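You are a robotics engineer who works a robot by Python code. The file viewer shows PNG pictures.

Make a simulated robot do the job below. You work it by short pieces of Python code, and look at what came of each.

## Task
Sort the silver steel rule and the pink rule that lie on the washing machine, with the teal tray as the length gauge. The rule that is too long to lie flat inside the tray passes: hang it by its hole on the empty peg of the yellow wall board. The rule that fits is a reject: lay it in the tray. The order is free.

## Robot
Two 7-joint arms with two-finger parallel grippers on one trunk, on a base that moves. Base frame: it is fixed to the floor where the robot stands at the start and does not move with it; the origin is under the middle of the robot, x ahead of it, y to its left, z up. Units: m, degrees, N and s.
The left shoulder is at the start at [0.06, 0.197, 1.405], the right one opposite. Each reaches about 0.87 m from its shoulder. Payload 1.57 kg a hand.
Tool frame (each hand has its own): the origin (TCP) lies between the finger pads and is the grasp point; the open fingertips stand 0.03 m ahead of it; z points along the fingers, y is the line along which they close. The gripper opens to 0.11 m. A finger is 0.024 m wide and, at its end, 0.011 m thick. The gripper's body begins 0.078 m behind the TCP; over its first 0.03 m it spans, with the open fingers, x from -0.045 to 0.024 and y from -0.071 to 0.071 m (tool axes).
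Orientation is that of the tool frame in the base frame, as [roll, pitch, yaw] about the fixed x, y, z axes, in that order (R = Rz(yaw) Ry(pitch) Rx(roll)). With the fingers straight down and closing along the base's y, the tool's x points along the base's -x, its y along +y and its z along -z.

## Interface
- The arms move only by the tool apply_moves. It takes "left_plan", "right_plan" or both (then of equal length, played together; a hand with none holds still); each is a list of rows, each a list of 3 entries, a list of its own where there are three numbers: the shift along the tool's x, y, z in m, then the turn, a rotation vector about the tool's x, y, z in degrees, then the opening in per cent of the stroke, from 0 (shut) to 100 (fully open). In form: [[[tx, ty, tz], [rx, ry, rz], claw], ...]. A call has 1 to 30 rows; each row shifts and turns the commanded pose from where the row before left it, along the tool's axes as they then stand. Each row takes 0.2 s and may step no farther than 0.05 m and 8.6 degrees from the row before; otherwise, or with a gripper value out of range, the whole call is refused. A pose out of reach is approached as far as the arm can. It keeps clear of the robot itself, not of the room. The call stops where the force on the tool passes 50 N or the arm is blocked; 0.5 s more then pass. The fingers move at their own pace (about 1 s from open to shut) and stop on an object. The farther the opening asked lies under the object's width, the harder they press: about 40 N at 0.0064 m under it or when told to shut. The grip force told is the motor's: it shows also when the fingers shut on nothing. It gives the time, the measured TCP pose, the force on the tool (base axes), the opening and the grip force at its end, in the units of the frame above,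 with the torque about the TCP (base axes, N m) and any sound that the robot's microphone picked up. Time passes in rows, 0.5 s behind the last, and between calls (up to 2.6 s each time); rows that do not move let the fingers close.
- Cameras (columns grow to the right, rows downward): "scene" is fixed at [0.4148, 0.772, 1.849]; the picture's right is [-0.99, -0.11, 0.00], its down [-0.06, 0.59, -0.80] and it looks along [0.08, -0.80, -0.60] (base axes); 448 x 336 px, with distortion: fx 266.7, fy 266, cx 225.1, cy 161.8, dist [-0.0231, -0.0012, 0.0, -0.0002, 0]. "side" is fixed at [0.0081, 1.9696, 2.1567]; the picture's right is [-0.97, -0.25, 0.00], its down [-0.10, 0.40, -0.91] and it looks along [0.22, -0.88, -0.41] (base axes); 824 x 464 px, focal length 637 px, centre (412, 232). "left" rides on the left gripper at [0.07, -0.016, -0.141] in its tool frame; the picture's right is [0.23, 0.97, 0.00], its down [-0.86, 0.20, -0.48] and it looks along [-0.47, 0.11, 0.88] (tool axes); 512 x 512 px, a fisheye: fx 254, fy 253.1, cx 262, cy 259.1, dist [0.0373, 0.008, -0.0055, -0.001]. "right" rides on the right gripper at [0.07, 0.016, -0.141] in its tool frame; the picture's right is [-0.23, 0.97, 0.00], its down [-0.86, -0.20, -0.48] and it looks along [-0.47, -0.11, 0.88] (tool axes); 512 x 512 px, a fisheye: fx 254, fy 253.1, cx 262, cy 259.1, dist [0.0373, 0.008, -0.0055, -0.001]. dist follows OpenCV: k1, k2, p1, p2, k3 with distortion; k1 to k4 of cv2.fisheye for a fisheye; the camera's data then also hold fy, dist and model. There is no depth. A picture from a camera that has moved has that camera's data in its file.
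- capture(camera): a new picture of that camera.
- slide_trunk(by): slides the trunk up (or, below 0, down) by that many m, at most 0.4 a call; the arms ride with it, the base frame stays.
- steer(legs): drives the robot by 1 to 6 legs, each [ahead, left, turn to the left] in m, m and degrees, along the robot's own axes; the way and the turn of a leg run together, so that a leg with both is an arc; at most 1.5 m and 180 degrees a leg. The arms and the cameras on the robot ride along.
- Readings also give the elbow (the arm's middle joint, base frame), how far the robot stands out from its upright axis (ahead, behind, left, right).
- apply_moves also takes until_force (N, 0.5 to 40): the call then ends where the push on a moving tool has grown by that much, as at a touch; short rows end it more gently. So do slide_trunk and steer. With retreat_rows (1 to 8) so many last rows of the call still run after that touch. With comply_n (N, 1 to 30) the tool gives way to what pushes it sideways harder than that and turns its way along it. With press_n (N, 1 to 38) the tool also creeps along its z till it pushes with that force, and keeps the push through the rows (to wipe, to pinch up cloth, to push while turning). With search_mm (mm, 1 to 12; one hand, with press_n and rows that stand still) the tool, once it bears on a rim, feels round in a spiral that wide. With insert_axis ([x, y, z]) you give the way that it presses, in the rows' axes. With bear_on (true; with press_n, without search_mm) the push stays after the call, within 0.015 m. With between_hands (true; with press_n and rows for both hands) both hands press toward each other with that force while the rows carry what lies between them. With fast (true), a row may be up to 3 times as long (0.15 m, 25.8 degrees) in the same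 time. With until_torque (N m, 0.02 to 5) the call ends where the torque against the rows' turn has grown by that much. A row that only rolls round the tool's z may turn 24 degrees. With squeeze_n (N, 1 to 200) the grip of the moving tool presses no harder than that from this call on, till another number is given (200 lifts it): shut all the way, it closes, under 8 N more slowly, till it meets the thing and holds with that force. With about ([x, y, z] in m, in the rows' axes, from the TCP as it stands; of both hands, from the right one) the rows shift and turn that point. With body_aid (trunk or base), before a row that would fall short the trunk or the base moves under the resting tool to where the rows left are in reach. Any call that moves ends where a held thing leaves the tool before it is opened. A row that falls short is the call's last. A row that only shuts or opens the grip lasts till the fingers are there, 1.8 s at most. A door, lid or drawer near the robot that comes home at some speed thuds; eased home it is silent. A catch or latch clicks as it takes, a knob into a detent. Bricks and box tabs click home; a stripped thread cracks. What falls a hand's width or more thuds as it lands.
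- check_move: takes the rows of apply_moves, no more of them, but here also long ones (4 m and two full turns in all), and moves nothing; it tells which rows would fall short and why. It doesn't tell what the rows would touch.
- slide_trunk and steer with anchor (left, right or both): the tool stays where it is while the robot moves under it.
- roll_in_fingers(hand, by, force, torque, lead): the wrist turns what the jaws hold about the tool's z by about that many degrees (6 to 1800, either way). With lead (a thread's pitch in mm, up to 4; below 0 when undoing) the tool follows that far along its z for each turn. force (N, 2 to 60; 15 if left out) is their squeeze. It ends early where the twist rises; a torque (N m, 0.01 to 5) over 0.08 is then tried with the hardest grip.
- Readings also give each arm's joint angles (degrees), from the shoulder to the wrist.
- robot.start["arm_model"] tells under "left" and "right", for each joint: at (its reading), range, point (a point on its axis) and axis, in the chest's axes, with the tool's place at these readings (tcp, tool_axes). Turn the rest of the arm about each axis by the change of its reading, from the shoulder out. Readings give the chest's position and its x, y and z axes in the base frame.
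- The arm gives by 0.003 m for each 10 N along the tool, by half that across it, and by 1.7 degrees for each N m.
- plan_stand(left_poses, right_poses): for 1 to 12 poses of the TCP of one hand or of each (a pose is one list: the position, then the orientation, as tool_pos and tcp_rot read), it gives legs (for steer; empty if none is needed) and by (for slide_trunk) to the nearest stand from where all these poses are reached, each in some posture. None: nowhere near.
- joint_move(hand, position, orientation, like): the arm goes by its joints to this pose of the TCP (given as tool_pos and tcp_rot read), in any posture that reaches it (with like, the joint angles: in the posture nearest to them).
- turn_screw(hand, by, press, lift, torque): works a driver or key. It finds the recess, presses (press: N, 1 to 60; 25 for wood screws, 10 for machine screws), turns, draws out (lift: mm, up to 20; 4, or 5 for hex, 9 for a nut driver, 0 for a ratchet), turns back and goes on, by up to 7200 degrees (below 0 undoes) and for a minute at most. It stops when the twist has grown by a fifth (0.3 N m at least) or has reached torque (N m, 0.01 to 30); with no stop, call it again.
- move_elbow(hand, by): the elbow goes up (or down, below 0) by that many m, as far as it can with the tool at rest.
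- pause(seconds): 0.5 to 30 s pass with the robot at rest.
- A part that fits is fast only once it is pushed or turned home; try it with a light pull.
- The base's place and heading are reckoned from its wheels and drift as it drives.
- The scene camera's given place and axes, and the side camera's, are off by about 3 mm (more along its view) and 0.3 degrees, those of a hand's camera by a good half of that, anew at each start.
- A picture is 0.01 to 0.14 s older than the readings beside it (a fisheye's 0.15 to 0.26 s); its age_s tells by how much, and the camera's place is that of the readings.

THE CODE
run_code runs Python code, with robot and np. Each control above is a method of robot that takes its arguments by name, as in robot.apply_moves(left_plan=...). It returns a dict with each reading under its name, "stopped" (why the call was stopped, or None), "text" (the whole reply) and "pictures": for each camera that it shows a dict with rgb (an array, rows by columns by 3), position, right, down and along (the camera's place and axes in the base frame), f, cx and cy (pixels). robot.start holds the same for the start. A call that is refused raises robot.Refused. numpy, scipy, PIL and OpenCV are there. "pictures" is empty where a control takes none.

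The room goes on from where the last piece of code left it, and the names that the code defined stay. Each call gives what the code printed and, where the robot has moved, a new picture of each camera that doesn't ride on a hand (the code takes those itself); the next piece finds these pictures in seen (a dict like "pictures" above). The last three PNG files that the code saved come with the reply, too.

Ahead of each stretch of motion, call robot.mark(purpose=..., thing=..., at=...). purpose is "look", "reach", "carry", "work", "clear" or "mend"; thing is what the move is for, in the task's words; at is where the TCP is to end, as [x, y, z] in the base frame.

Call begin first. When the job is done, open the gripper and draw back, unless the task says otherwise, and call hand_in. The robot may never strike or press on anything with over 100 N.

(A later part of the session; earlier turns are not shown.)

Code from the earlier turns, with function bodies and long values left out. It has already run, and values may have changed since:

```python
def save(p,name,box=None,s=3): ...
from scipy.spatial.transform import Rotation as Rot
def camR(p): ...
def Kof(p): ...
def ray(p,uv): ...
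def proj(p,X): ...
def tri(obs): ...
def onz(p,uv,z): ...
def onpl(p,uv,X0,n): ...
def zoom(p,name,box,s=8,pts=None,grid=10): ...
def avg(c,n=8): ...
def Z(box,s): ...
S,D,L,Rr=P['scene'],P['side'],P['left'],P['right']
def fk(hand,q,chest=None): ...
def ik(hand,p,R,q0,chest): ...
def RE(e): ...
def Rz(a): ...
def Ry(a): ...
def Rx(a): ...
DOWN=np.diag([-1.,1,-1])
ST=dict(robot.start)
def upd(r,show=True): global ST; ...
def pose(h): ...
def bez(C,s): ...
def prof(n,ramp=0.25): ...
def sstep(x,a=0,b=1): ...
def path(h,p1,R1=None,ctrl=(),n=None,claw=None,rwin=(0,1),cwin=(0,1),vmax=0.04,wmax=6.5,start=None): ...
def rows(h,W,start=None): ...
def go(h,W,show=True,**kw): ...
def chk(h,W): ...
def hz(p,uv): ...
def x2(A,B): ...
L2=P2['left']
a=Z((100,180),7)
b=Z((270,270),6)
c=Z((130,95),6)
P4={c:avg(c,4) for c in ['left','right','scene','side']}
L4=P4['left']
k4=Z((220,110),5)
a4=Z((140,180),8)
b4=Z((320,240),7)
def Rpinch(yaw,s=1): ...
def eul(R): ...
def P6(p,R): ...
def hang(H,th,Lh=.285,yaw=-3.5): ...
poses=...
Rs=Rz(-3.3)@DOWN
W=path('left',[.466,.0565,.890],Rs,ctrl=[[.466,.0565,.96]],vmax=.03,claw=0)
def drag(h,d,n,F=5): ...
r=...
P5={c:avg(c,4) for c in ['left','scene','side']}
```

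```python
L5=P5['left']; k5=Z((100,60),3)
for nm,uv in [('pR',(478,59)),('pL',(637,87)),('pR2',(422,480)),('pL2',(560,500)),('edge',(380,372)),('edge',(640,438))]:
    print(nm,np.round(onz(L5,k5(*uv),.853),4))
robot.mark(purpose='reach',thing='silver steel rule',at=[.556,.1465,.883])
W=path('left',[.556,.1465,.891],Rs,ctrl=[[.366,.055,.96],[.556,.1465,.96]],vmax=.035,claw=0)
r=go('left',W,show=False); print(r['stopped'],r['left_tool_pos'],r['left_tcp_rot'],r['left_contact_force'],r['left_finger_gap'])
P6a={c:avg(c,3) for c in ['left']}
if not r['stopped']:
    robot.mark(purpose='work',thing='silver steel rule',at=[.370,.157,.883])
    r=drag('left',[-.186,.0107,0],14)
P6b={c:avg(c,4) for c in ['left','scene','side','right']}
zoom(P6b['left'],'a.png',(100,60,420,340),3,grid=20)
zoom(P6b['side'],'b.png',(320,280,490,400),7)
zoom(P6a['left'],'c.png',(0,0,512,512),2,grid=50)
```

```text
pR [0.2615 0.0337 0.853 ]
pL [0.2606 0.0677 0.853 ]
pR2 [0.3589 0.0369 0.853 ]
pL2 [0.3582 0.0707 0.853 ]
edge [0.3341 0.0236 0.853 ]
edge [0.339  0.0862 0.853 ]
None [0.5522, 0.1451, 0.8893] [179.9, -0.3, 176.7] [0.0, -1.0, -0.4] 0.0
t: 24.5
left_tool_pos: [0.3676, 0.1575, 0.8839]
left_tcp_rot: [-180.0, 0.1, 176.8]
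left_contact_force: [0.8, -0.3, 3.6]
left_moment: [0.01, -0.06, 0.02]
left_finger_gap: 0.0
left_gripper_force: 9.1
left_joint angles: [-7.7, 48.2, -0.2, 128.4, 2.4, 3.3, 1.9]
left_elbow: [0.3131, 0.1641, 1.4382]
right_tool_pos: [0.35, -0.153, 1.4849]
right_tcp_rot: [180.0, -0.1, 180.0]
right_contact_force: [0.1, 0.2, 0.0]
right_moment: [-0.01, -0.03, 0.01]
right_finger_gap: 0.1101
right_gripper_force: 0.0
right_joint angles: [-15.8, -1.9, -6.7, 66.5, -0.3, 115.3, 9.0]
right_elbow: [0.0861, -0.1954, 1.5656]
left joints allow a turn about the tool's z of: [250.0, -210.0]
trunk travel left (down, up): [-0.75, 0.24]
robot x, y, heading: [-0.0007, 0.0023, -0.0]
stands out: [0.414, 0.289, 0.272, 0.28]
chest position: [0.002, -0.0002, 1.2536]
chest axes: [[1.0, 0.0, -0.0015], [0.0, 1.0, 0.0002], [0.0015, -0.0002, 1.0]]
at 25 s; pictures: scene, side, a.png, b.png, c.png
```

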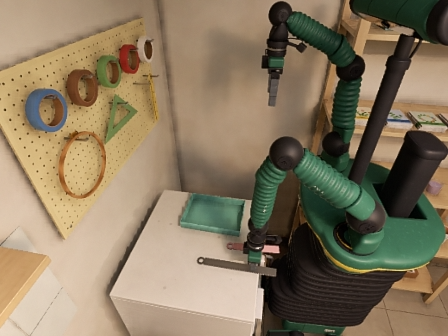

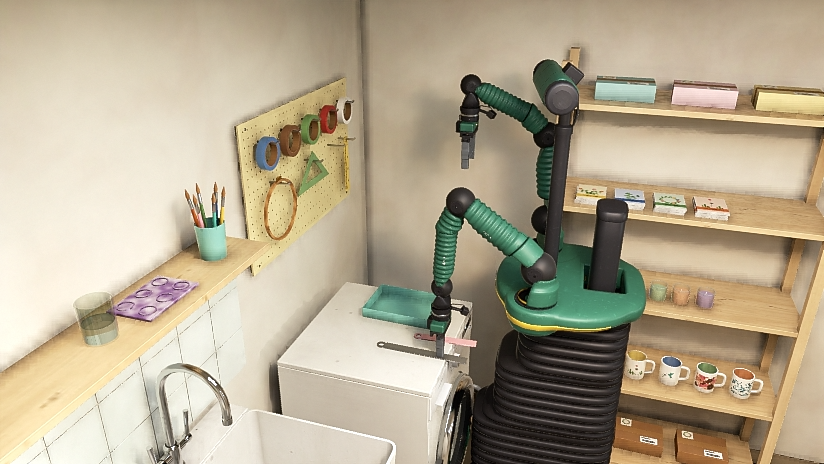

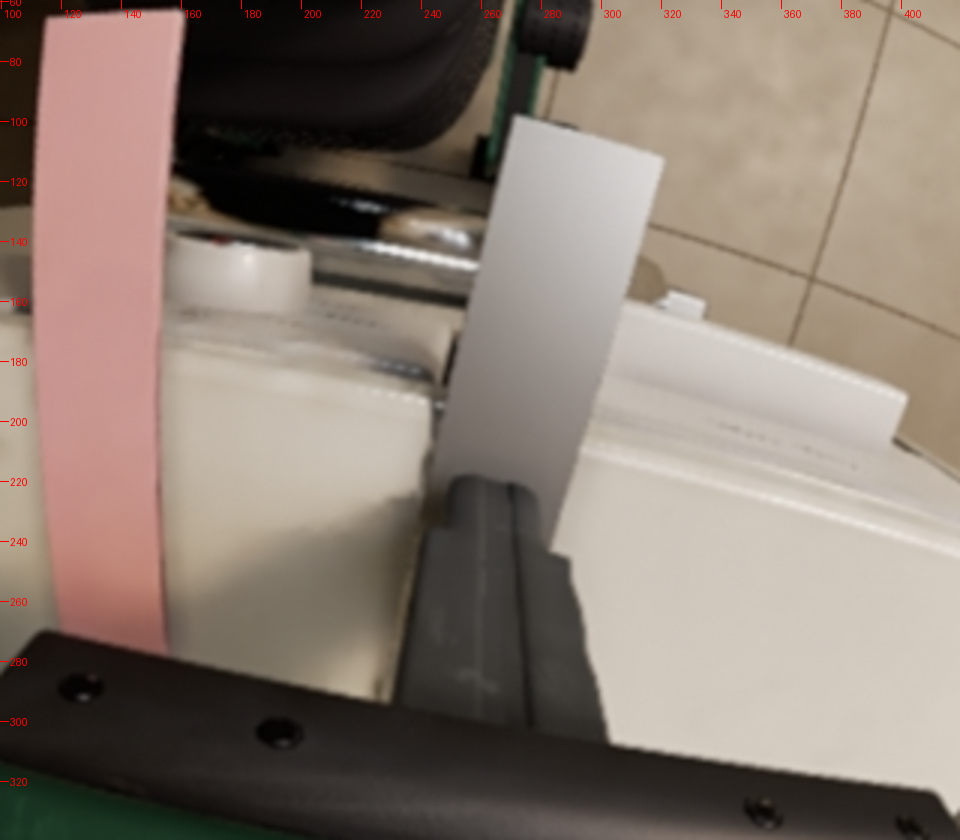

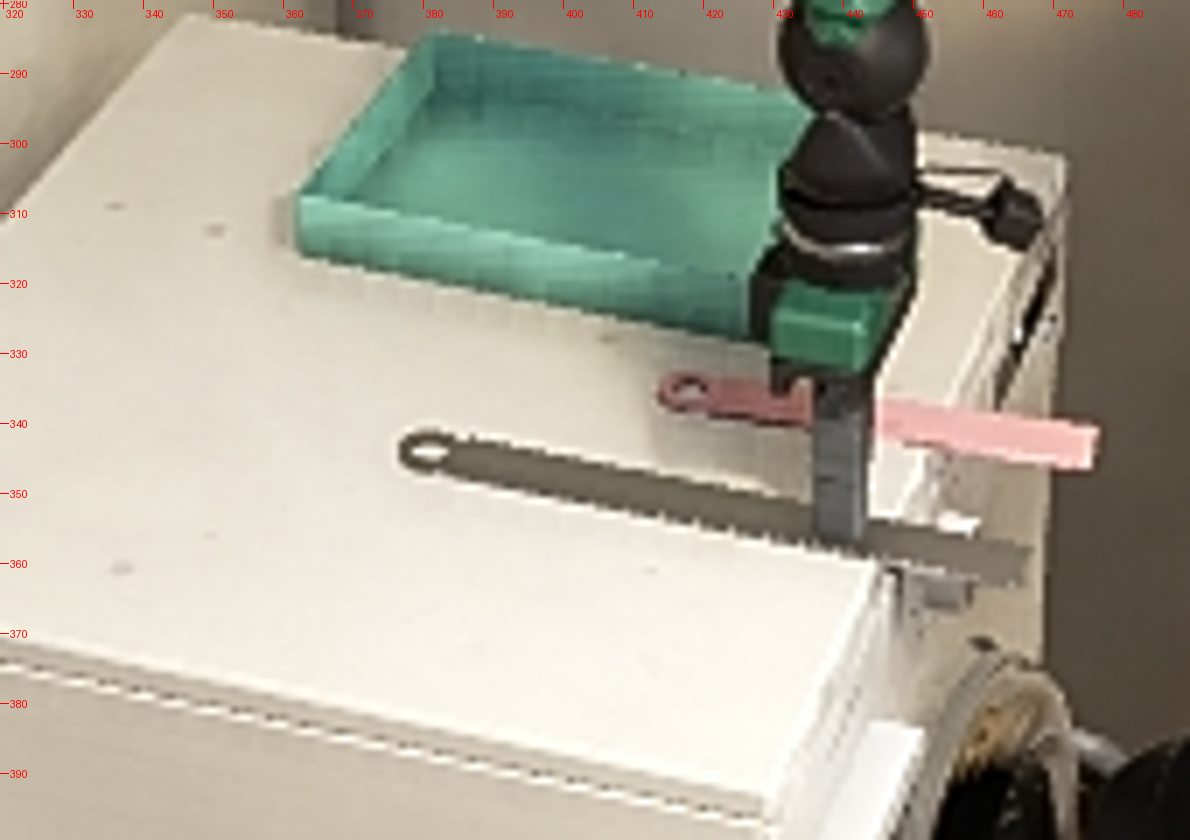

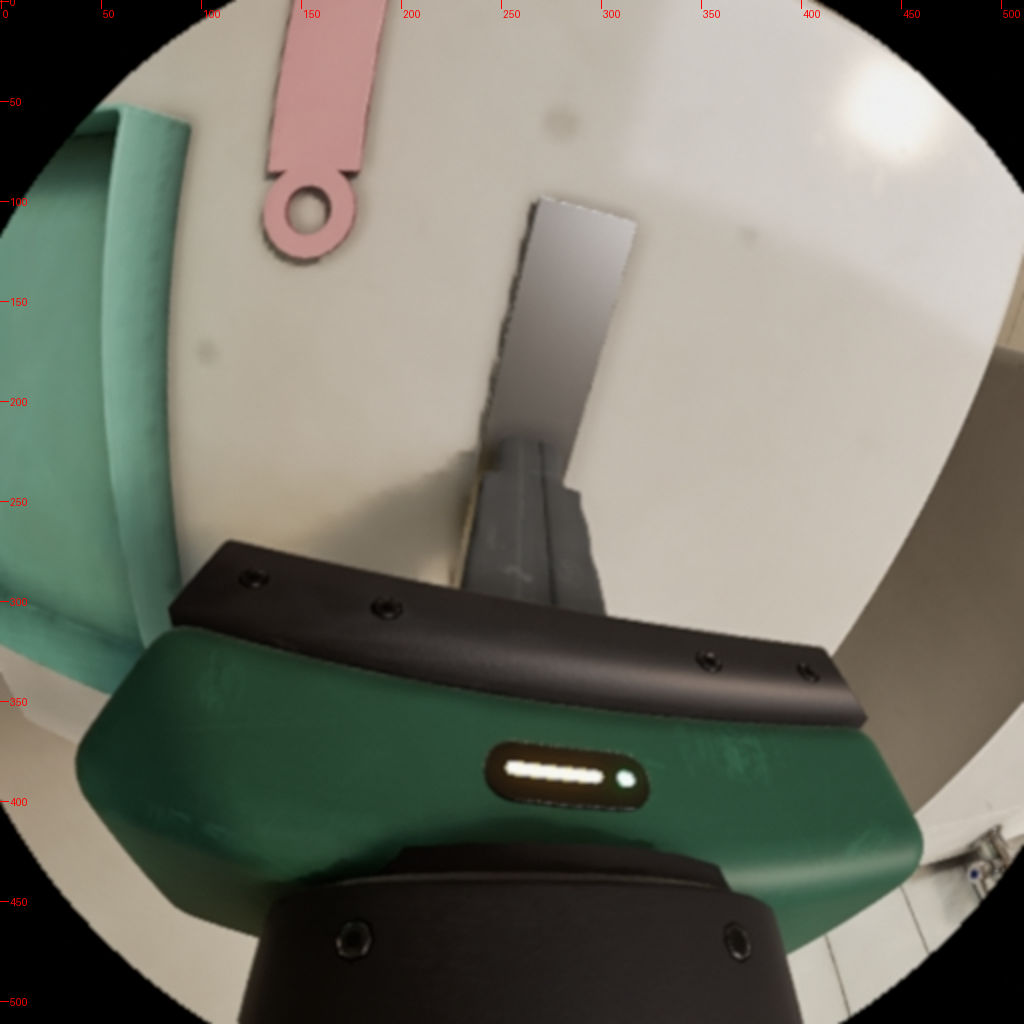

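```python
L6=P6b['left']
for nm,uv in [('sR',(516,114)),('sL',(665,159)),('sR2',(430,490)),('sL2',(553,540)),('edge',(400,395)),('edge',(640,462)),('pR',(46,17)),('pL',(183,8))]:
    print(nm,np.round(onz(L6,k5(*uv),.853),4))
print('pink corner tri',tri([(L6,k5(46,17)),(L5,k5(478,59))]),tri([(L6,k5(183,8)),(L5,k5(637,87))]))
b6=Z((320,280),7)
print('steel hole',onz(D,b6(428,451),.853), 'was',onz(D,b(383,394),.853))
La=P6a['left']; ka=Z((0,0),2)
print('pink hole',onz(La,ka(308,210),.853),[np.round(onz(La,ka(*uv),.853),4) for uv in [(286,210),(331,208),(310,185),(307,235),(304,259)]])
print('tray corner',tri([(La,ka(122,105)),(L4,k4(82,617)),(S,a(977,357))]))
def ikbest(h,p,R,ch,q0):
    q,e=ik(h,p,R,q0,ch); pts=fk(h,q,ch)[2]; return q,e,pts
def simpath(h,W,q0,ch,every=4):
    q=np.array(q0,float)
    for i,(p,R,c_) in enumerate(W):
        q,e,pts=ikbest(h,p,R,ch,q)
        if i%every==0 or i==len(W)-1 or e>.05: print('  ',i,np.round(q),round(e,2),np.round(pts[3],2),np.round(pts[5],2))
    return q
ch=np.array([-.25,.15,1.05]); off=ch-np.array(ST['chest position'])
p0,R0=pose('right'); st=(p0+off,R0)
q=ST['right_joint angles']
for nm,p,R in [('pink',[.288,.032,.852],Rpinch(66.8)),('place',[.48,-.1,.885],Rz(-4.9)@Rx(-68)@Rpinch(65)),('up',[.36,-.08,1.0],Rz(-4.9)@Rx(-50)@Rpinch(50)),('presteel',[.24,.167,.852],Rpinch(-3.3)),('steel',[.30,.163,.852],Rpinch(-3.3))]:
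    W=path('right',p,R,start=st); print(nm); q=simpath('right',W,q,ch,6); st=(np.array(p),R)
```

```text
sR [0.2747 0.1453 0.853 ]
sL [0.2776 0.1784 0.853 ]
sR2 [0.3632 0.1405 0.853 ]
sL2 [0.3712 0.1724 0.853 ]
edge [0.3411 0.1303 0.853 ]
edge [0.3473 0.1888 0.853 ]
pR [0.2589 0.035  0.853 ]
pL [0.2579 0.0696 0.853 ]
pink corner tri (array([0.25972802, 0.0336944 , 0.85080634]), [array([-0.2,  1.8]), array([ 0.5, -1.9])]) (array([0.25858647, 0.0683187 , 0.84983023]), [array([-0.3,  2. ]), array([ 0.6, -2. ])])
steel hole [0.58736307 0.14802976 0.853     ] was [0.77094973 0.13712559 0.853     ]
pink hole [0.47145421 0.05563689 0.853     ] [array([0.4716, 0.0471, 0.853 ]), array([0.4704, 0.0642, 0.853 ]), array([0.4625, 0.0553, 0.853 ]), array([0.4804, 0.0562, 0.853 ]), array([0.489 , 0.0558, 0.853 ])]
tray corner (array([0.43725753, 0.00446099, 0.896938  ]), [array([-2. , -2.4]), array([ 0.3, -2. ]), array([-0.8,  0.2])])
pink
   0 [-15.  -2.  -7.  68.   1. 113.   9.] 0.0 [-0.17 -0.04  1.36] [ 0.1  -0.01  1.52]
   6 [ -7.  -2. -19. 105.  33.  77. -12.] 0.0 [-0.17 -0.06  1.36] [ 0.13 -0.12  1.33]
   12 [  9.  35. -15. 116.  83.  80. -64.] 0.0 [ 0.01 -0.09  1.28] [ 0.17 -0.19  1.04]
   17 [ 17.  67.  -4.  99.  95.  92. -75.] 0.0 [ 0.09 -0.14  1.14] [ 0.19 -0.19  0.85]
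place
   0 [ 17.  66.  -5.  99.  95.  91. -75.] 0.0 [ 0.09 -0.14  1.15] [ 0.2  -0.19  0.86]
   6 [  6.  55. -19.  84.  86.  68. -57.] 0.0 [ 0.08 -0.09  1.2 ] [ 0.29 -0.21  1.01]
   12 [ -3.  62. -35.  57.  68.  57. -34.] 0.0 [ 0.1  -0.05  1.17] [ 0.37 -0.17  1.09]
up
   0 [ -4.  58. -34.  65.  70.  56. -38.] 0.0 [ 0.09 -0.05  1.19] [ 0.35 -0.18  1.1 ]
   5 [ -5.  26. -31. 108.  89.  51. -63.] 0.0 [-0.03 -0.05  1.32] [ 0.19 -0.19  1.14]
presteel
   0 [ -6.  26. -30. 111.  92.  51. -65.] 0.0 [-0.03 -0.05  1.32] [ 0.19 -0.18  1.14]
   6 [  31.   46.   35.  141.  164.   70. -133.] 2.02 [ 0.03 -0.15  1.25] [ 0.07 -0.03  0.97]
   7 [  48.   83.   60.  141.  164.   80. -172.] 1.53 [ 0.04 -0.26  1.07] [0.05 0.02 0.93]
   8 [  40.   90.   60.  139.  164.   92. -172.] 0.42 [ 0.07 -0.22  1.03] [0.03 0.07 0.92]
   12 [  19.  112.   62.  123.  150.  115. -170.] 0.0 [ 0.08 -0.11  0.92] [-0.    0.18  0.85]
steel
   0 [  21.  111.   64.  120.  152.  110. -169.] 0.0 [ 0.08 -0.12  0.92] [0.03 0.18 0.85]
   1 [  22.  110.   66.  116.  154.  104. -168.] 0.0 [ 0.09 -0.12  0.93] [0.06 0.18 0.85]
at 25 s; pictures: none, as the robot has not moved
```

```python
robot.mark(purpose='clear',thing='silver steel rule',at=[.54,.14,1.55])
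Rpark=Rz(-35)@Ry(-68)@DOWN
W=path('left',[.54,.14,1.55],Rpark,ctrl=[[.368,.158,1.05],[.48,.15,1.3]],vmax=.045,rwin=(.1,1),claw=0)
t=robot.check_move(left_plan=rows('left',W))['text']; print(len(W),t)
if 'every row' in t:
    r=go('left',W)
    P7={c:avg(c,8) for c in ['left','scene','side','right']}
    if not r['stopped']:
        robot.mark(purpose='reach',thing='pink rule',at=[.288,.032,.852])
        r=upd(robot.steer(legs=[[-.25,.15,0]]))
        P7b={c:avg(c,6) for c in ['left']}
    if not r['stopped']:
        r=upd(robot.slide_trunk(by=-.2))
    P8={c:avg(c,6) for c in ['left','scene','side','right']}
    zoom(P7['left'],'a.png',(0,0,512,512),2,grid=50)
    zoom(P8['left'],'b.png',(0,0,512,512),2,grid=50)
    zoom(P8['right'],'c.png',(0,0,512,512),2,grid=50)
```

```text
20 every row is in reach
t: 29.8
left_tool_pos: [0.5451, 0.1416, 1.5472]
left_tcp_rot: [-178.5, 67.8, 146.4]
left_contact_force: [0.2, 0.2, -0.2]
left_moment: [0.0, 0.0, 0.01]
left_finger_gap: 0.0
left_gripper_force: 8.8
left_joint angles: [-0.9, -5.8, -12.9, 88.4, 54.9, 55.0, -62.4]
left_elbow: [0.0628, 0.2029, 1.5659]
right_tool_pos: [0.349, -0.1533, 1.4872]
right_tcp_rot: [180.0, -0.1, 180.0]
right_contact_force: [-0.5, 0.5, -0.6]
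right_moment: [-0.01, 0.0, 0.03]
right_finger_gap: 0.1101
right_gripper_force: 0.1
right_joint angles: [-15.8, -1.8, -6.7, 66.4, -0.2, 115.3, 9.0]
right_elbow: [0.0858, -0.1945, 1.5656]
left joints allow a turn about the tool's z of: [110.0, -230.0]
trunk travel left (down, up): [-0.75, 0.24]
robot x, y, heading: [-0.0007, 0.0023, -0.0]
stands out: [0.576, 0.29, 0.333, 0.28]
chest position: [0.0018, 0.0001, 1.2535]
chest axes: [[1.0, 0.0, -0.0013], [0.0, 1.0, -0.0002], [0.0013, 0.0002, 1.0]]
t: 32.5
left_tool_pos: [0.2934, 0.2939, 1.547]
left_tcp_rot: [-178.4, 67.7, 146.9]
left_contact_force: [0.1, 0.0, -0.2]
left_moment: [0.02, 0.0, 0.02]
left_finger_gap: 0.0
left_gripper_force: 8.6
left_joint angles: [-0.9, -5.8, -12.9, 88.3, 54.9, 55.0, -62.4]
left_elbow: [-0.1872, 0.3533, 1.5654]
right_tool_pos: [0.1016, -0.0018, 1.486]
right_tcp_rot: [-179.9, 0.0, -179.6]
right_contact_force: [0.0, 0.6, -0.2]
right_moment: [-0.01, -0.02, 0.01]
right_finger_gap: 0.1101
right_gripper_force: 0.0
right_joint angles: [-15.8, -1.7, -6.7, 66.4, -0.3, 115.2, 9.0]
right_elbow: [-0.1613, -0.0463, 1.5655]
trunk travel left (down, up): [-0.75, 0.24]
robot x, y, heading: [-0.2459, 0.1494, 0.6]
stands out: [0.577, 0.325, 0.334, 0.304]
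chest position: [-0.2481, 0.1488, 1.254]
chest axes: [[1.0, 0.0062, -0.0012], [-0.0062, 1.0, -0.0007], [0.0012, 0.0007, 1.0]]
t: 35.5
left_tool_pos: [0.2925, 0.2919, 1.3476]
left_tcp_rot: [-178.6, 67.7, 146.9]
left_contact_force: [0.3, -0.1, 0.8]
left_moment: [-0.02, 0.0, 0.05]
left_finger_gap: 0.0
left_gripper_force: 8.3
left_joint angles: [-0.2, -5.8, -12.4, 88.3, 55.0, 55.0, -62.4]
left_elbow: [-0.1885, 0.3554, 1.3674]
right_tool_pos: [0.1003, -0.0018, 1.2873]
right_tcp_rot: [180.0, 0.0, -179.8]
right_contact_force: [1.1, 0.1, -0.4]
right_moment: [0.02, 0.0, -0.02]
right_finger_gap: 0.1101
right_gripper_force: 0.1
right_joint angles: [-18.1, -1.8, -8.9, 66.3, -0.3, 115.3, 9.1]
right_elbow: [-0.1623, -0.0441, 1.3657]
trunk travel left (down, up): [-0.55, 0.44]
robot x, y, heading: [-0.2458, 0.1492, 0.6]
stands out: [0.576, 0.325, 0.333, 0.304]
chest position: [-0.2489, 0.1486, 1.0536]
chest axes: [[1.0, 0.0062, -0.0011], [-0.0062, 1.0, -0.0002], [0.0011, 0.0002, 1.0]]
at 36 s; pictures: scene, side, a.png, b.png, c.png
```

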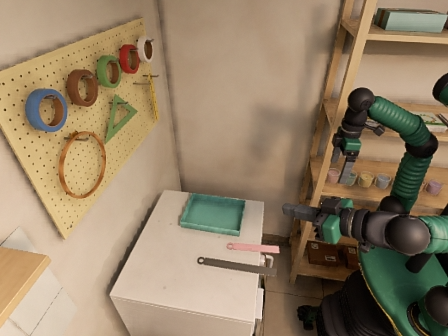

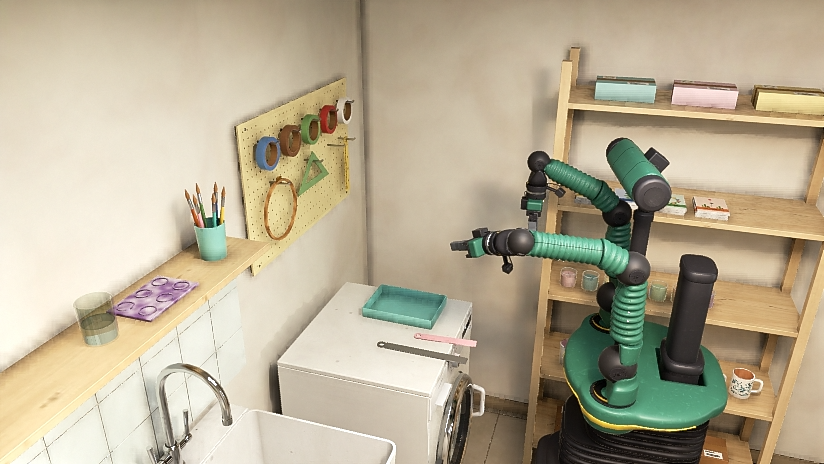

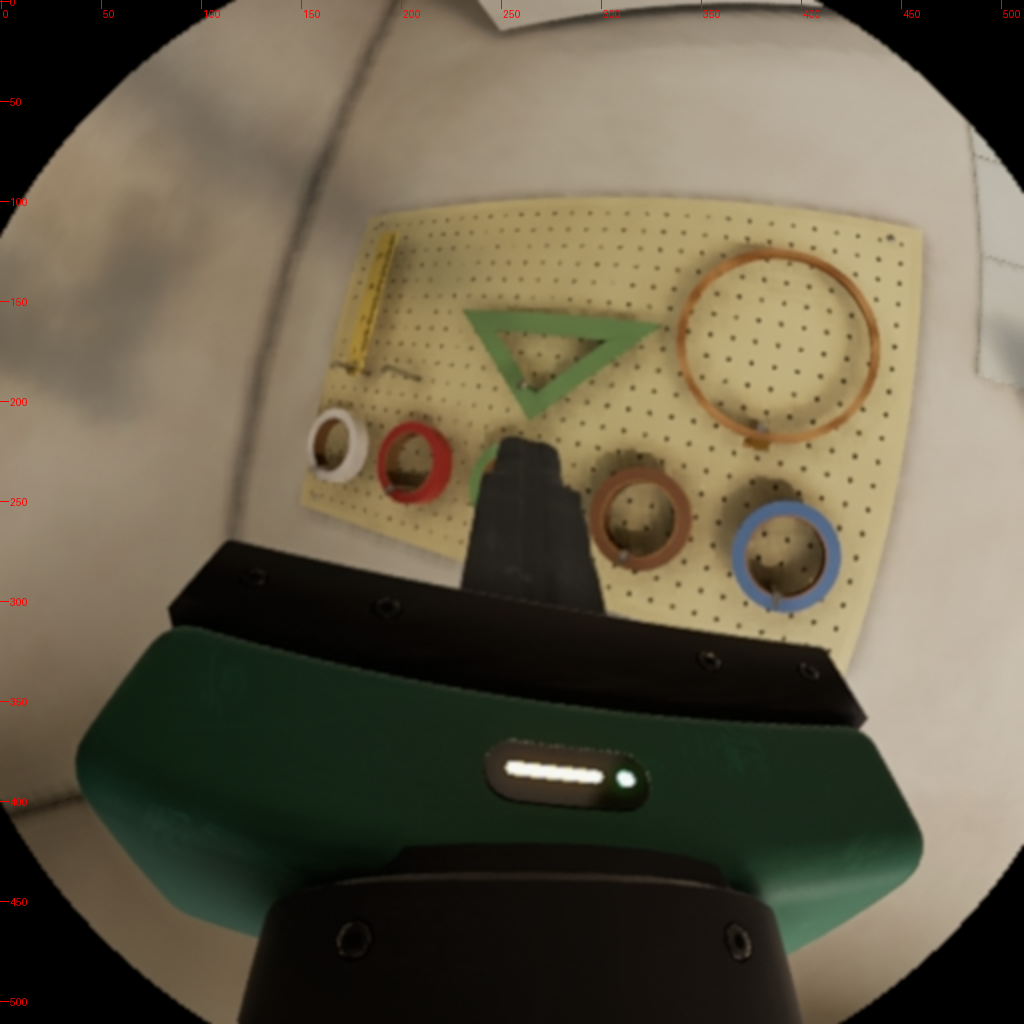

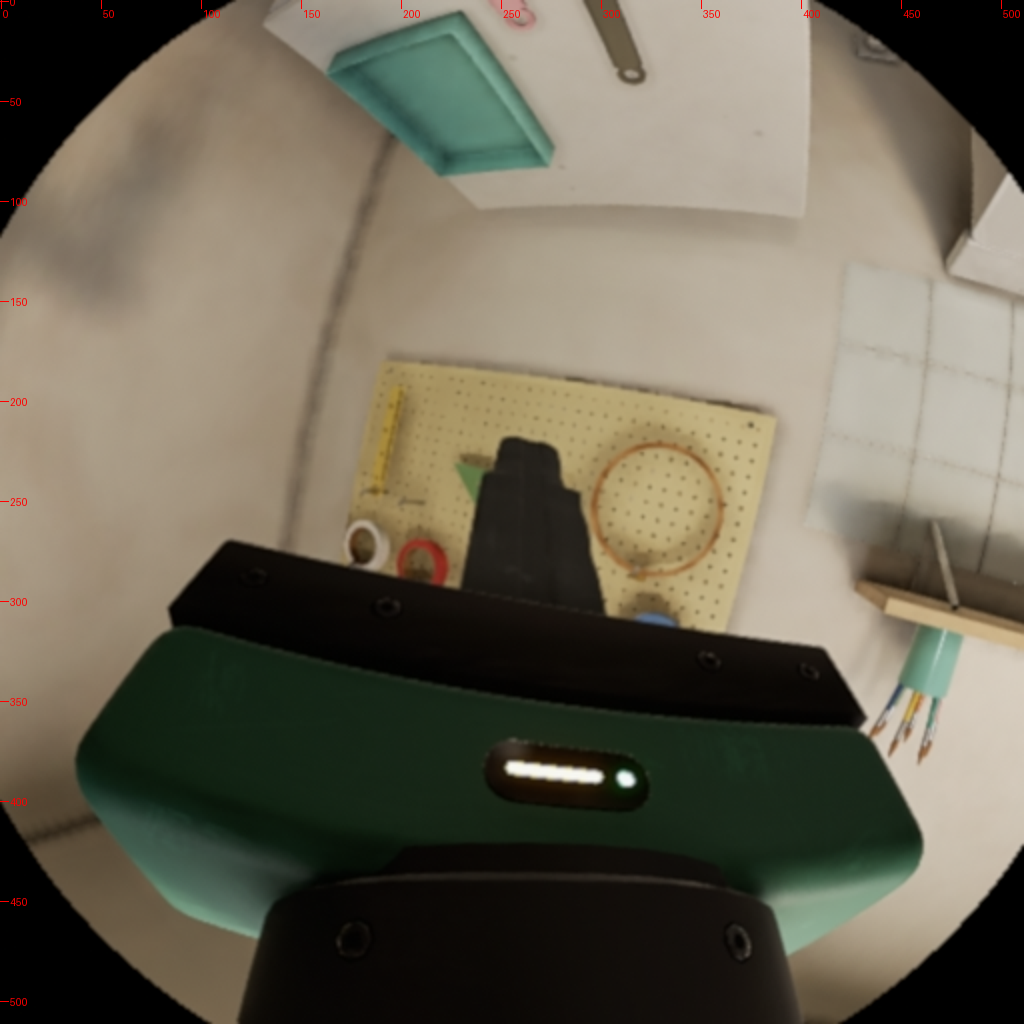

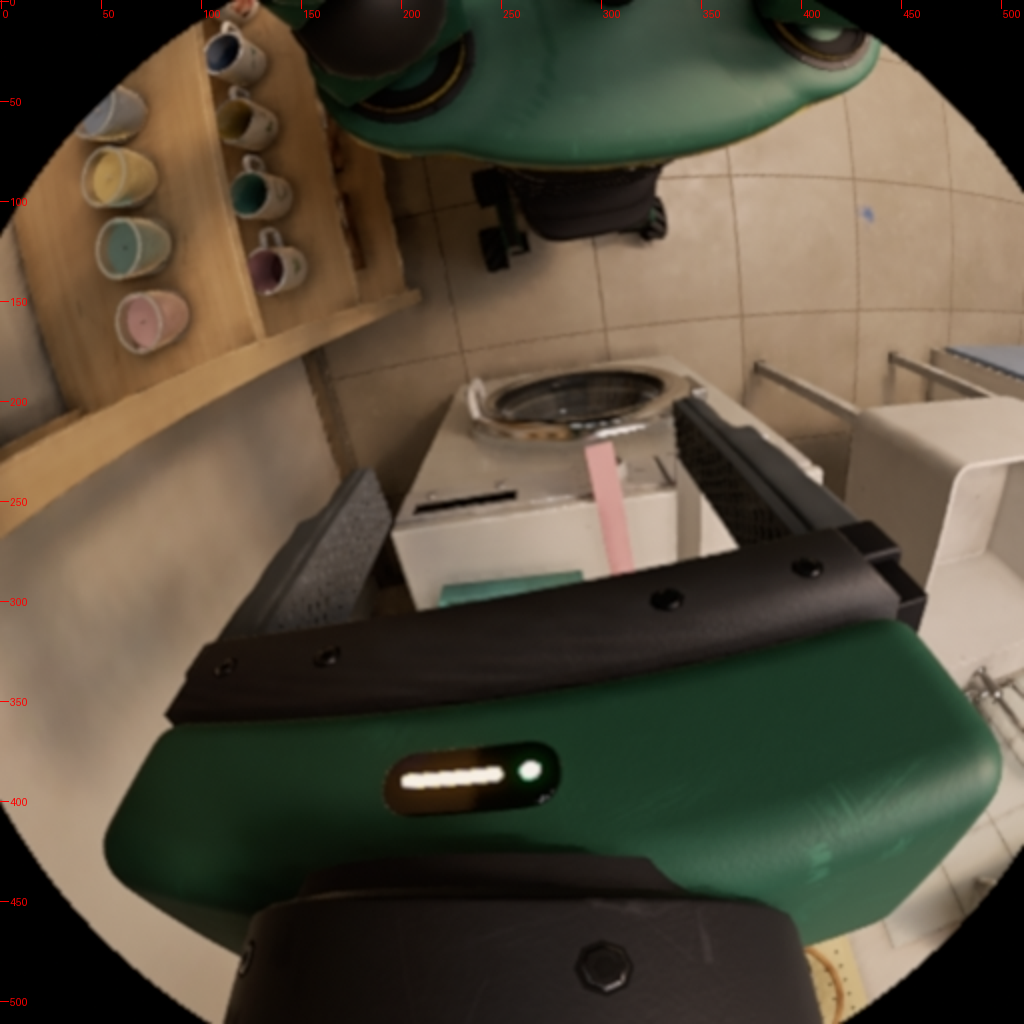

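```python
R8=P8['right']
pts=[[.260,.0337,.852],[.259,.068,.852],[.3215,-.240,.846],[.435,.002,.89],[.4194,-.197,.887]]
zoom(R8,'a.png',(180,200,380,320),6,pts=proj(R8,pts))
ch=np.array(ST['chest position']); 
def CH(): return np.array(ST['chest position']),np.array(ST['chest axes']).T
def ikw(h,p,R,q0):
    c,A=CH(); return ik(h,A.T@(np.array(p)-c),A.T@R,q0,np.zeros(3))
def fkw(h,q):
    c,A=CH(); x,R,pts=fk(h,q); return c+A@x,A@R,c+pts@A.T
pre=np.array([.268,-.025,.856]); Rpk=Rpinch(66.8)
for q0 in ([20,65,-5,100,-85,-92,105],[10,65,-15,100,-90,-92,110],[0,65,-25,100,-100,-92,110]):
    q1,e=ikw('right',pre,Rpk,q0); print(np.round(q1),e,np.round(fkw('right',q1)[2][[3,5]],3))
q1,e=ikw('right',pre,Rpk,[10,65,-15,100,-90,-92,110])
qa=np.array(ST['right_joint angles'])
for s in np.linspace(0,1,11):
    x,R,pts=fkw('right',qa+(q1-qa)*s); print(round(s,1),np.round(x,3),np.round(R[:,2],2),np.round(pts[3],2),np.round(pts[5],2))
```

```text
[ 23.  67.  -7.  98. -91. -97. 105.] 9.74877093862324e-05 [[ 0.085 -0.169  1.144]
 [ 0.172 -0.248  0.856]]
[  19.   68.  -13.   98.  -87. -101.  105.] 0.00013284545674583872 [[ 0.093 -0.15   1.141]
 [ 0.172 -0.248  0.856]]
[  16.   68.  -16.   98.  -84. -104.  105.] 0.00020837342275817884 [[ 0.099 -0.137  1.137]
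 [ 0.172 -0.248  0.856]]
0.0 [ 0.097 -0.002  1.288] [ 0.  0. -1.] [-0.16 -0.05  1.37] [ 0.1  -0.    1.53]
0.1 [ 0.212 -0.045  1.243] [ 0.22 -0.15 -0.96] [-0.13 -0.04  1.36] [ 0.16 -0.01  1.48]
0.2 [ 0.311 -0.099  1.206] [ 0.4  -0.31 -0.86] [-0.09 -0.03  1.35] [ 0.21 -0.02  1.42]
0.3 [ 0.393 -0.146  1.172] [ 0.57 -0.4  -0.72] [-0.06 -0.04  1.34] [ 0.26 -0.05  1.35]
0.4 [ 0.458 -0.173  1.134] [ 0.71 -0.39 -0.58] [-0.02 -0.04  1.32] [ 0.28 -0.08  1.27]
0.5 [ 0.501 -0.176  1.081] [ 0.83 -0.27 -0.49] [ 0.01 -0.05  1.3 ] [ 0.3  -0.11  1.2 ]
0.6 [ 0.516 -0.156  1.015] [ 0.89 -0.04 -0.45] [ 0.04 -0.07  1.27] [ 0.3  -0.15  1.12]
0.7 [ 0.496 -0.12   0.944] [ 0.87  0.24 -0.44] [ 0.06 -0.09  1.24] [ 0.29 -0.18  1.05]
0.8 [ 0.44  -0.078  0.884] [ 0.75  0.53 -0.4 ] [ 0.08 -0.11  1.21] [ 0.26 -0.21  0.98]
0.9 [ 0.358 -0.042  0.852] [ 0.57  0.78 -0.26] [ 0.09 -0.13  1.18] [ 0.22 -0.23  0.91]
1.0 [ 0.268 -0.025  0.856] [ 0.39  0.92 -0.  ] [ 0.09 -0.15  1.14] [ 0.17 -0.25  0.86]
at 36 s; pictures: a.png
```

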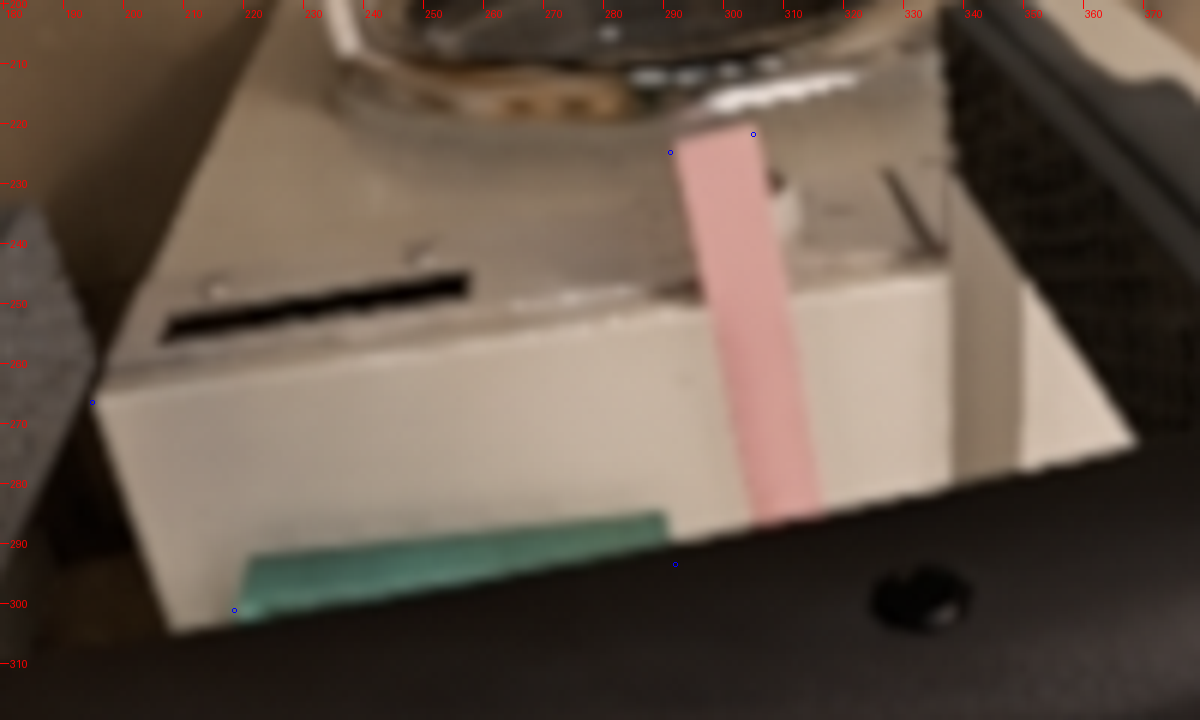

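```python
Rpk=Rpinch(56.8); pre=np.array([.277,-.012,.854])
W=path('right',pre,Rpk,ctrl=[[.22,-.01,1.1],[.27,-.014,.95]],claw=40,rwin=(0,.92),vmax=.04)
r=robot.check_move(right_plan=rows('right',W)); print(len(W),{k:v for k,v in r.items() if k!='pictures'})
def simw(h,W,q=None,every=3):
    q=np.array(ST[h+'_joint angles']) if q is None else q
    for i,(p,R,c_) in enumerate(W):
        q0=q.copy(); q0[2]+=0.15*(-5-q0[2])
        q,e=ikw(h,p,R,q0); pts=fkw(h,q)[2]
        if i%every==0 or i==len(W)-1 or e>.05: print('  ',i,np.round(q),round(e,2),'el',np.round(pts[3],2),'wr',np.round(pts[5],2),'tcp',np.round(p,3))
    return q
simw('right',W)
print('post',x2(hz(R8,(150,178)),hz(P8['side'],(543,280))), x2(hz(R8,(150,172)),hz(P8['scene'],(310,190))))
```

```text
25 {'stopped': None, 'text': 'every row is in reach', 'every row is in reach': ''}
   0 [-18.  -1.  -9.  66.   0. 115.   9.] 0.0 el [-0.16 -0.04  1.37] wr [ 0.1  -0.    1.53] tcp [ 0.102 -0.002  1.285]
   3 [-15.  -3. -10.  75.   5. 105.   8.] 0.0 el [-0.17 -0.05  1.37] wr [ 0.12 -0.03  1.49] tcp [ 0.123 -0.003  1.251]
   6 [ -9.  -4. -14.  90.  17.  89.   1.] 0.0 el [-0.17 -0.05  1.37] wr [ 0.13 -0.08  1.42] tcp [ 0.156 -0.006  1.194]
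   9 [ -2.  -1. -18. 104.  36.  76. -14.] 0.0 el [-0.16 -0.06  1.37] wr [ 0.14 -0.14  1.33] tcp [ 0.188 -0.008  1.132]
   12 [  7.   8. -18. 116.  61.  71. -37.] 0.0 el [-0.11 -0.07  1.36] wr [ 0.14 -0.19  1.21] tcp [ 0.217 -0.01   1.07 ]
   15 [ 16.  25. -13. 121.  82.  78. -60.] 0.0 el [-0.04 -0.1   1.32] wr [ 0.13 -0.21  1.09] tcp [ 0.242 -0.011  1.005]
   18 [ 23.  45.  -6. 118.  94.  86. -74.] 0.0 el [ 0.03 -0.14  1.25] wr [ 0.14 -0.22  0.97] tcp [ 0.263 -0.012  0.939]
   21 [ 25.  60.  -3. 111.  98.  91. -81.] 0.0 el [ 0.07 -0.17  1.18] wr [ 0.14 -0.22  0.88] tcp [ 0.274 -0.012  0.879]
   24 [ 24.  65.  -3. 108.  98.  91. -82.] 0.0 el [ 0.08 -0.17  1.16] wr [ 0.14 -0.22  0.85] tcp [ 0.277 -0.012  0.854]
post [ 0.05030351 -0.1653586 ] [ 0.05628074 -0.37840261]
at 36 s; pictures: scene, side
```

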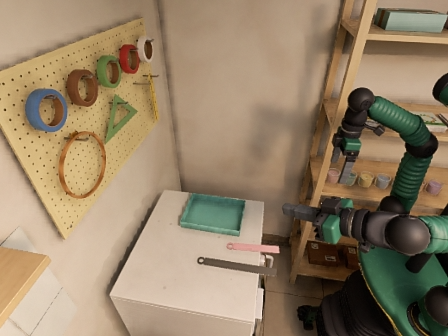

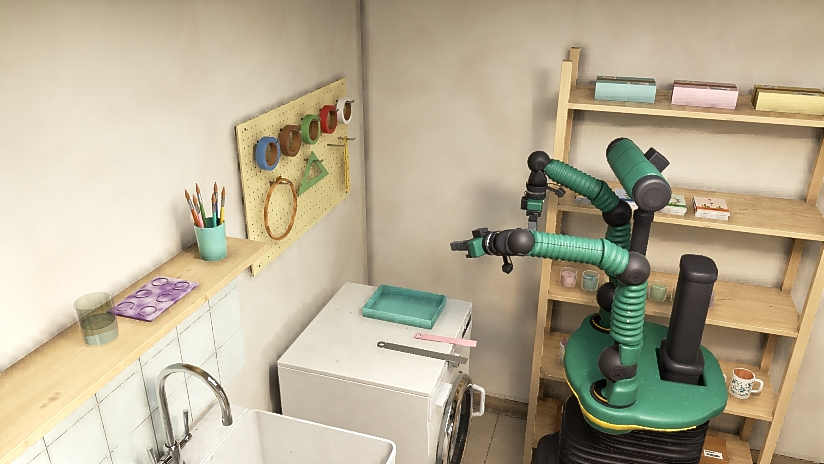

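```python
robot.mark(purpose='reach',thing='pink rule',at=[.282,.035,.852])
mid=W[15]
W1=path('right',mid[0],mid[1],ctrl=[[.19,-.008,1.14]],claw=55)
r=go('right',W1,show=False); print(r['stopped'],r['right_tool_pos'],r['right_joint angles'],r['right_elbow'])
if not r['stopped'] and r['right_elbow'][1]>-.135:
    W2=path('right',pre,Rpk,ctrl=[[.27,-.012,.93]],claw=40)
    r=go('right',W2)
P9={c:avg(c,4) for c in ['scene','side','right']}
zoom(P9['right'],'a.png',(0,0,512,512),2,grid=50)
zoom(P9['side'],'b.png',(380,220,620,420),5,grid=20)
```

```text
None [0.2412, -0.0096, 1.0047] [5.7, 25.4, -24.9, 122.3, 84.7, 82.2, -60.5] [-0.0257, -0.0783, 1.3216]
t: 41.1
left_tool_pos: [0.2936, 0.2917, 1.3487]
left_tcp_rot: [-178.6, 67.6, 146.7]
left_contact_force: [0.7, -0.2, 0.4]
left_moment: [0.01, -0.03, -0.02]
left_finger_gap: 0.0
left_gripper_force: 8.8
left_joint angles: [-0.2, -6.0, -12.4, 88.5, 55.0, 55.0, -62.5]
left_elbow: [-0.1915, 0.3534, 1.368]
right_tool_pos: [0.2761, -0.0134, 0.8535]
right_tcp_rot: [89.8, -0.4, 146.9]
right_contact_force: [0.3, -0.3, 0.6]
right_moment: [-0.03, -0.01, 0.01]
right_finger_gap: 0.0434
right_gripper_force: 0.0
right_joint angles: [18.2, 65.2, -9.9, 107.9, 102.3, 97.6, -80.9]
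right_elbow: [0.093, -0.1448, 1.153]
right joints allow a turn about the tool's z of: [250.0, -90.0]
trunk travel left (down, up): [-0.55, 0.44]
robot x, y, heading: [-0.2458, 0.1492, 0.6]
stands out: [0.576, 0.325, 0.332, 0.421]
chest position: [-0.2475, 0.1466, 1.0546]
chest axes: [[1.0, 0.0061, -0.0021], [-0.0061, 1.0, 0.0005], [0.0021, -0.0005, 1.0]]
at 41 s; pictures: scene, side, a.png, b.png
```

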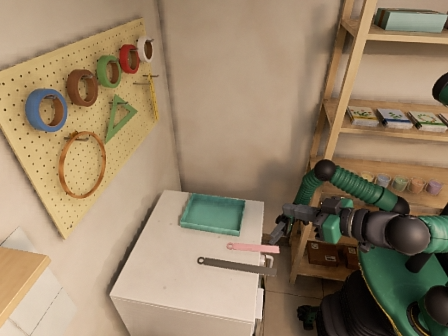

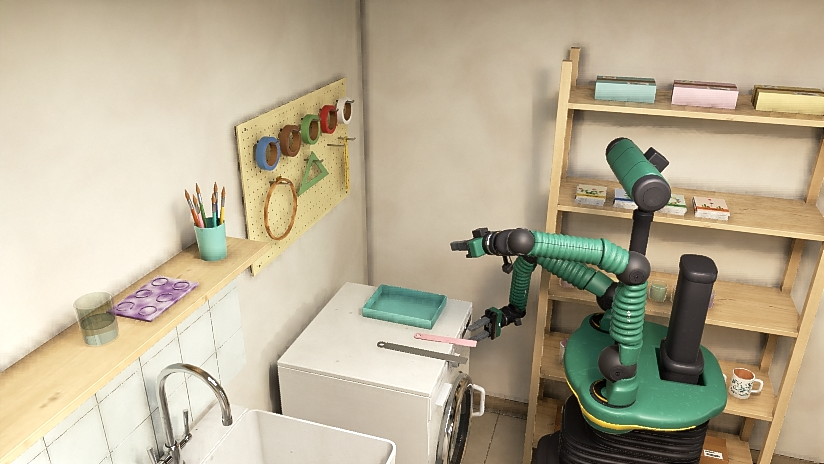

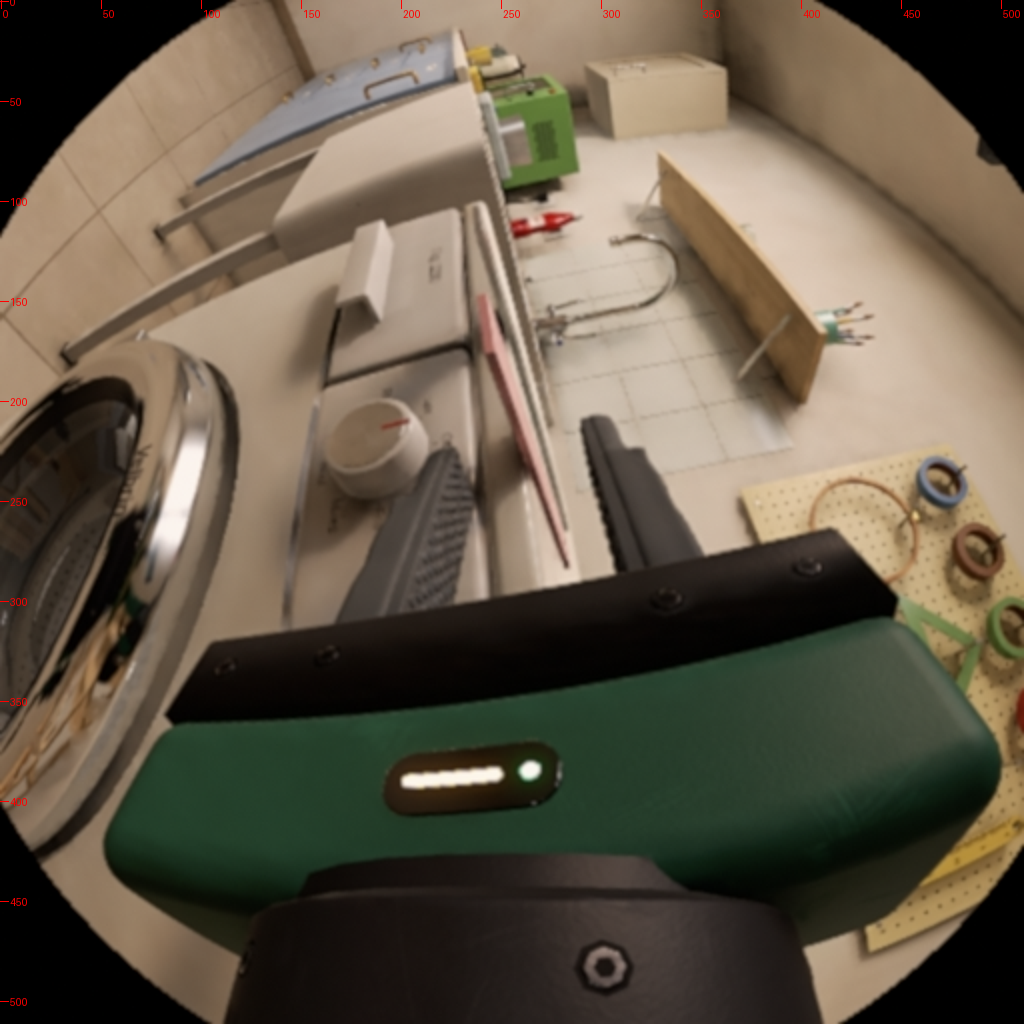

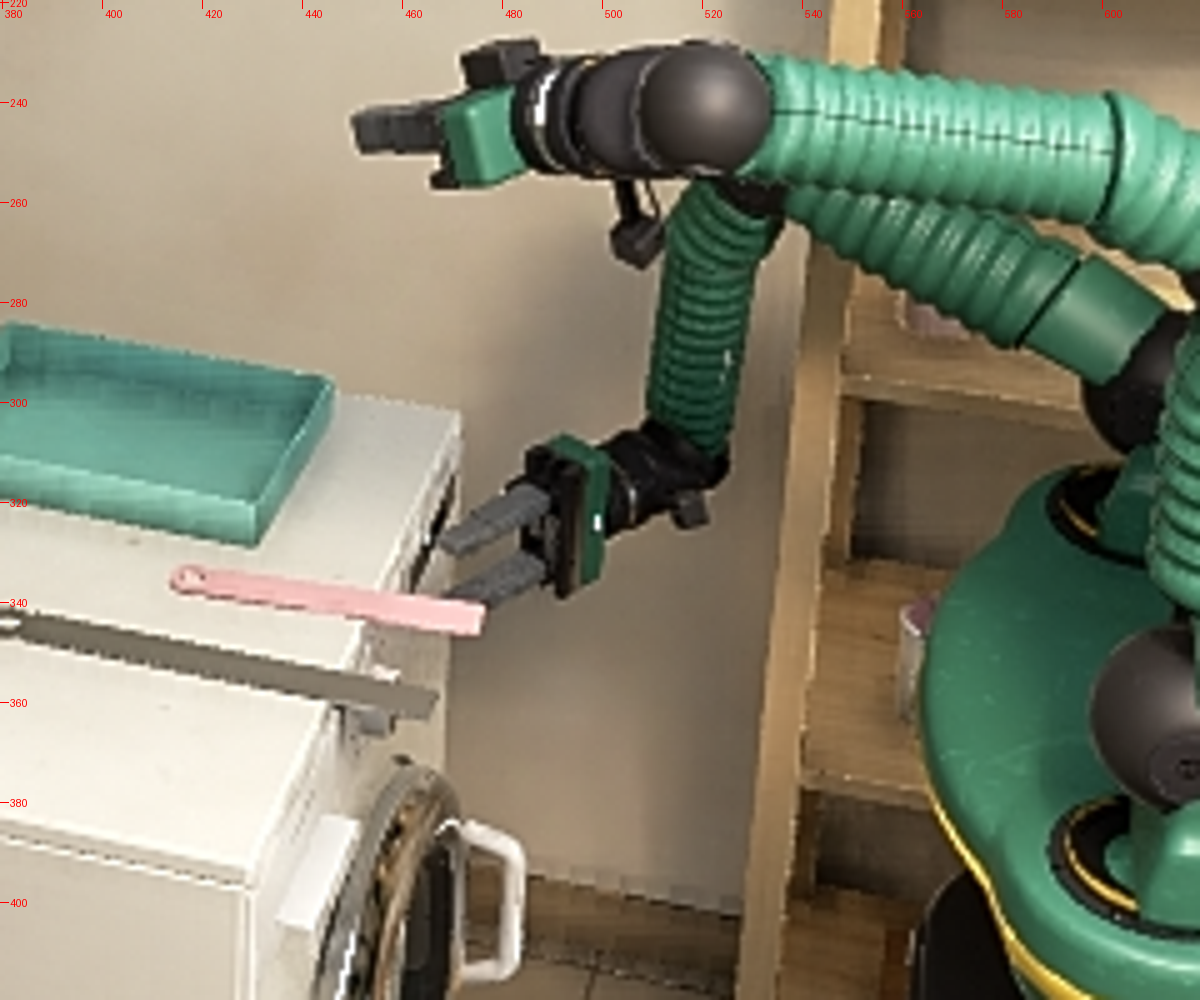

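```python
R9=P9['right']; p,R=pose('right'); g_=ST['right_finger_gap']/2
tips=[p+R@np.array([.012*sx,g_*sy,.03]) for sx in(1,-1) for sy in (1,-1)]
pts=[[.258,.036,.854],[.257,.070,.854],[.258,.036,.851],[.30,.037,.854],[.30,.037,.851]]+tips
zoom(R9,'a.png',(200,130,330,300),7,pts=proj(R9,pts))
k8=Z((180,200),6)
print(onz(R8,k8(675,139),.853),onz(R8,k8(757,123),.853))
```

```text
[0.25401821 0.03640642 0.853     ] [0.25421329 0.07018268 0.853     ]
at 41 s; pictures: a.png
```

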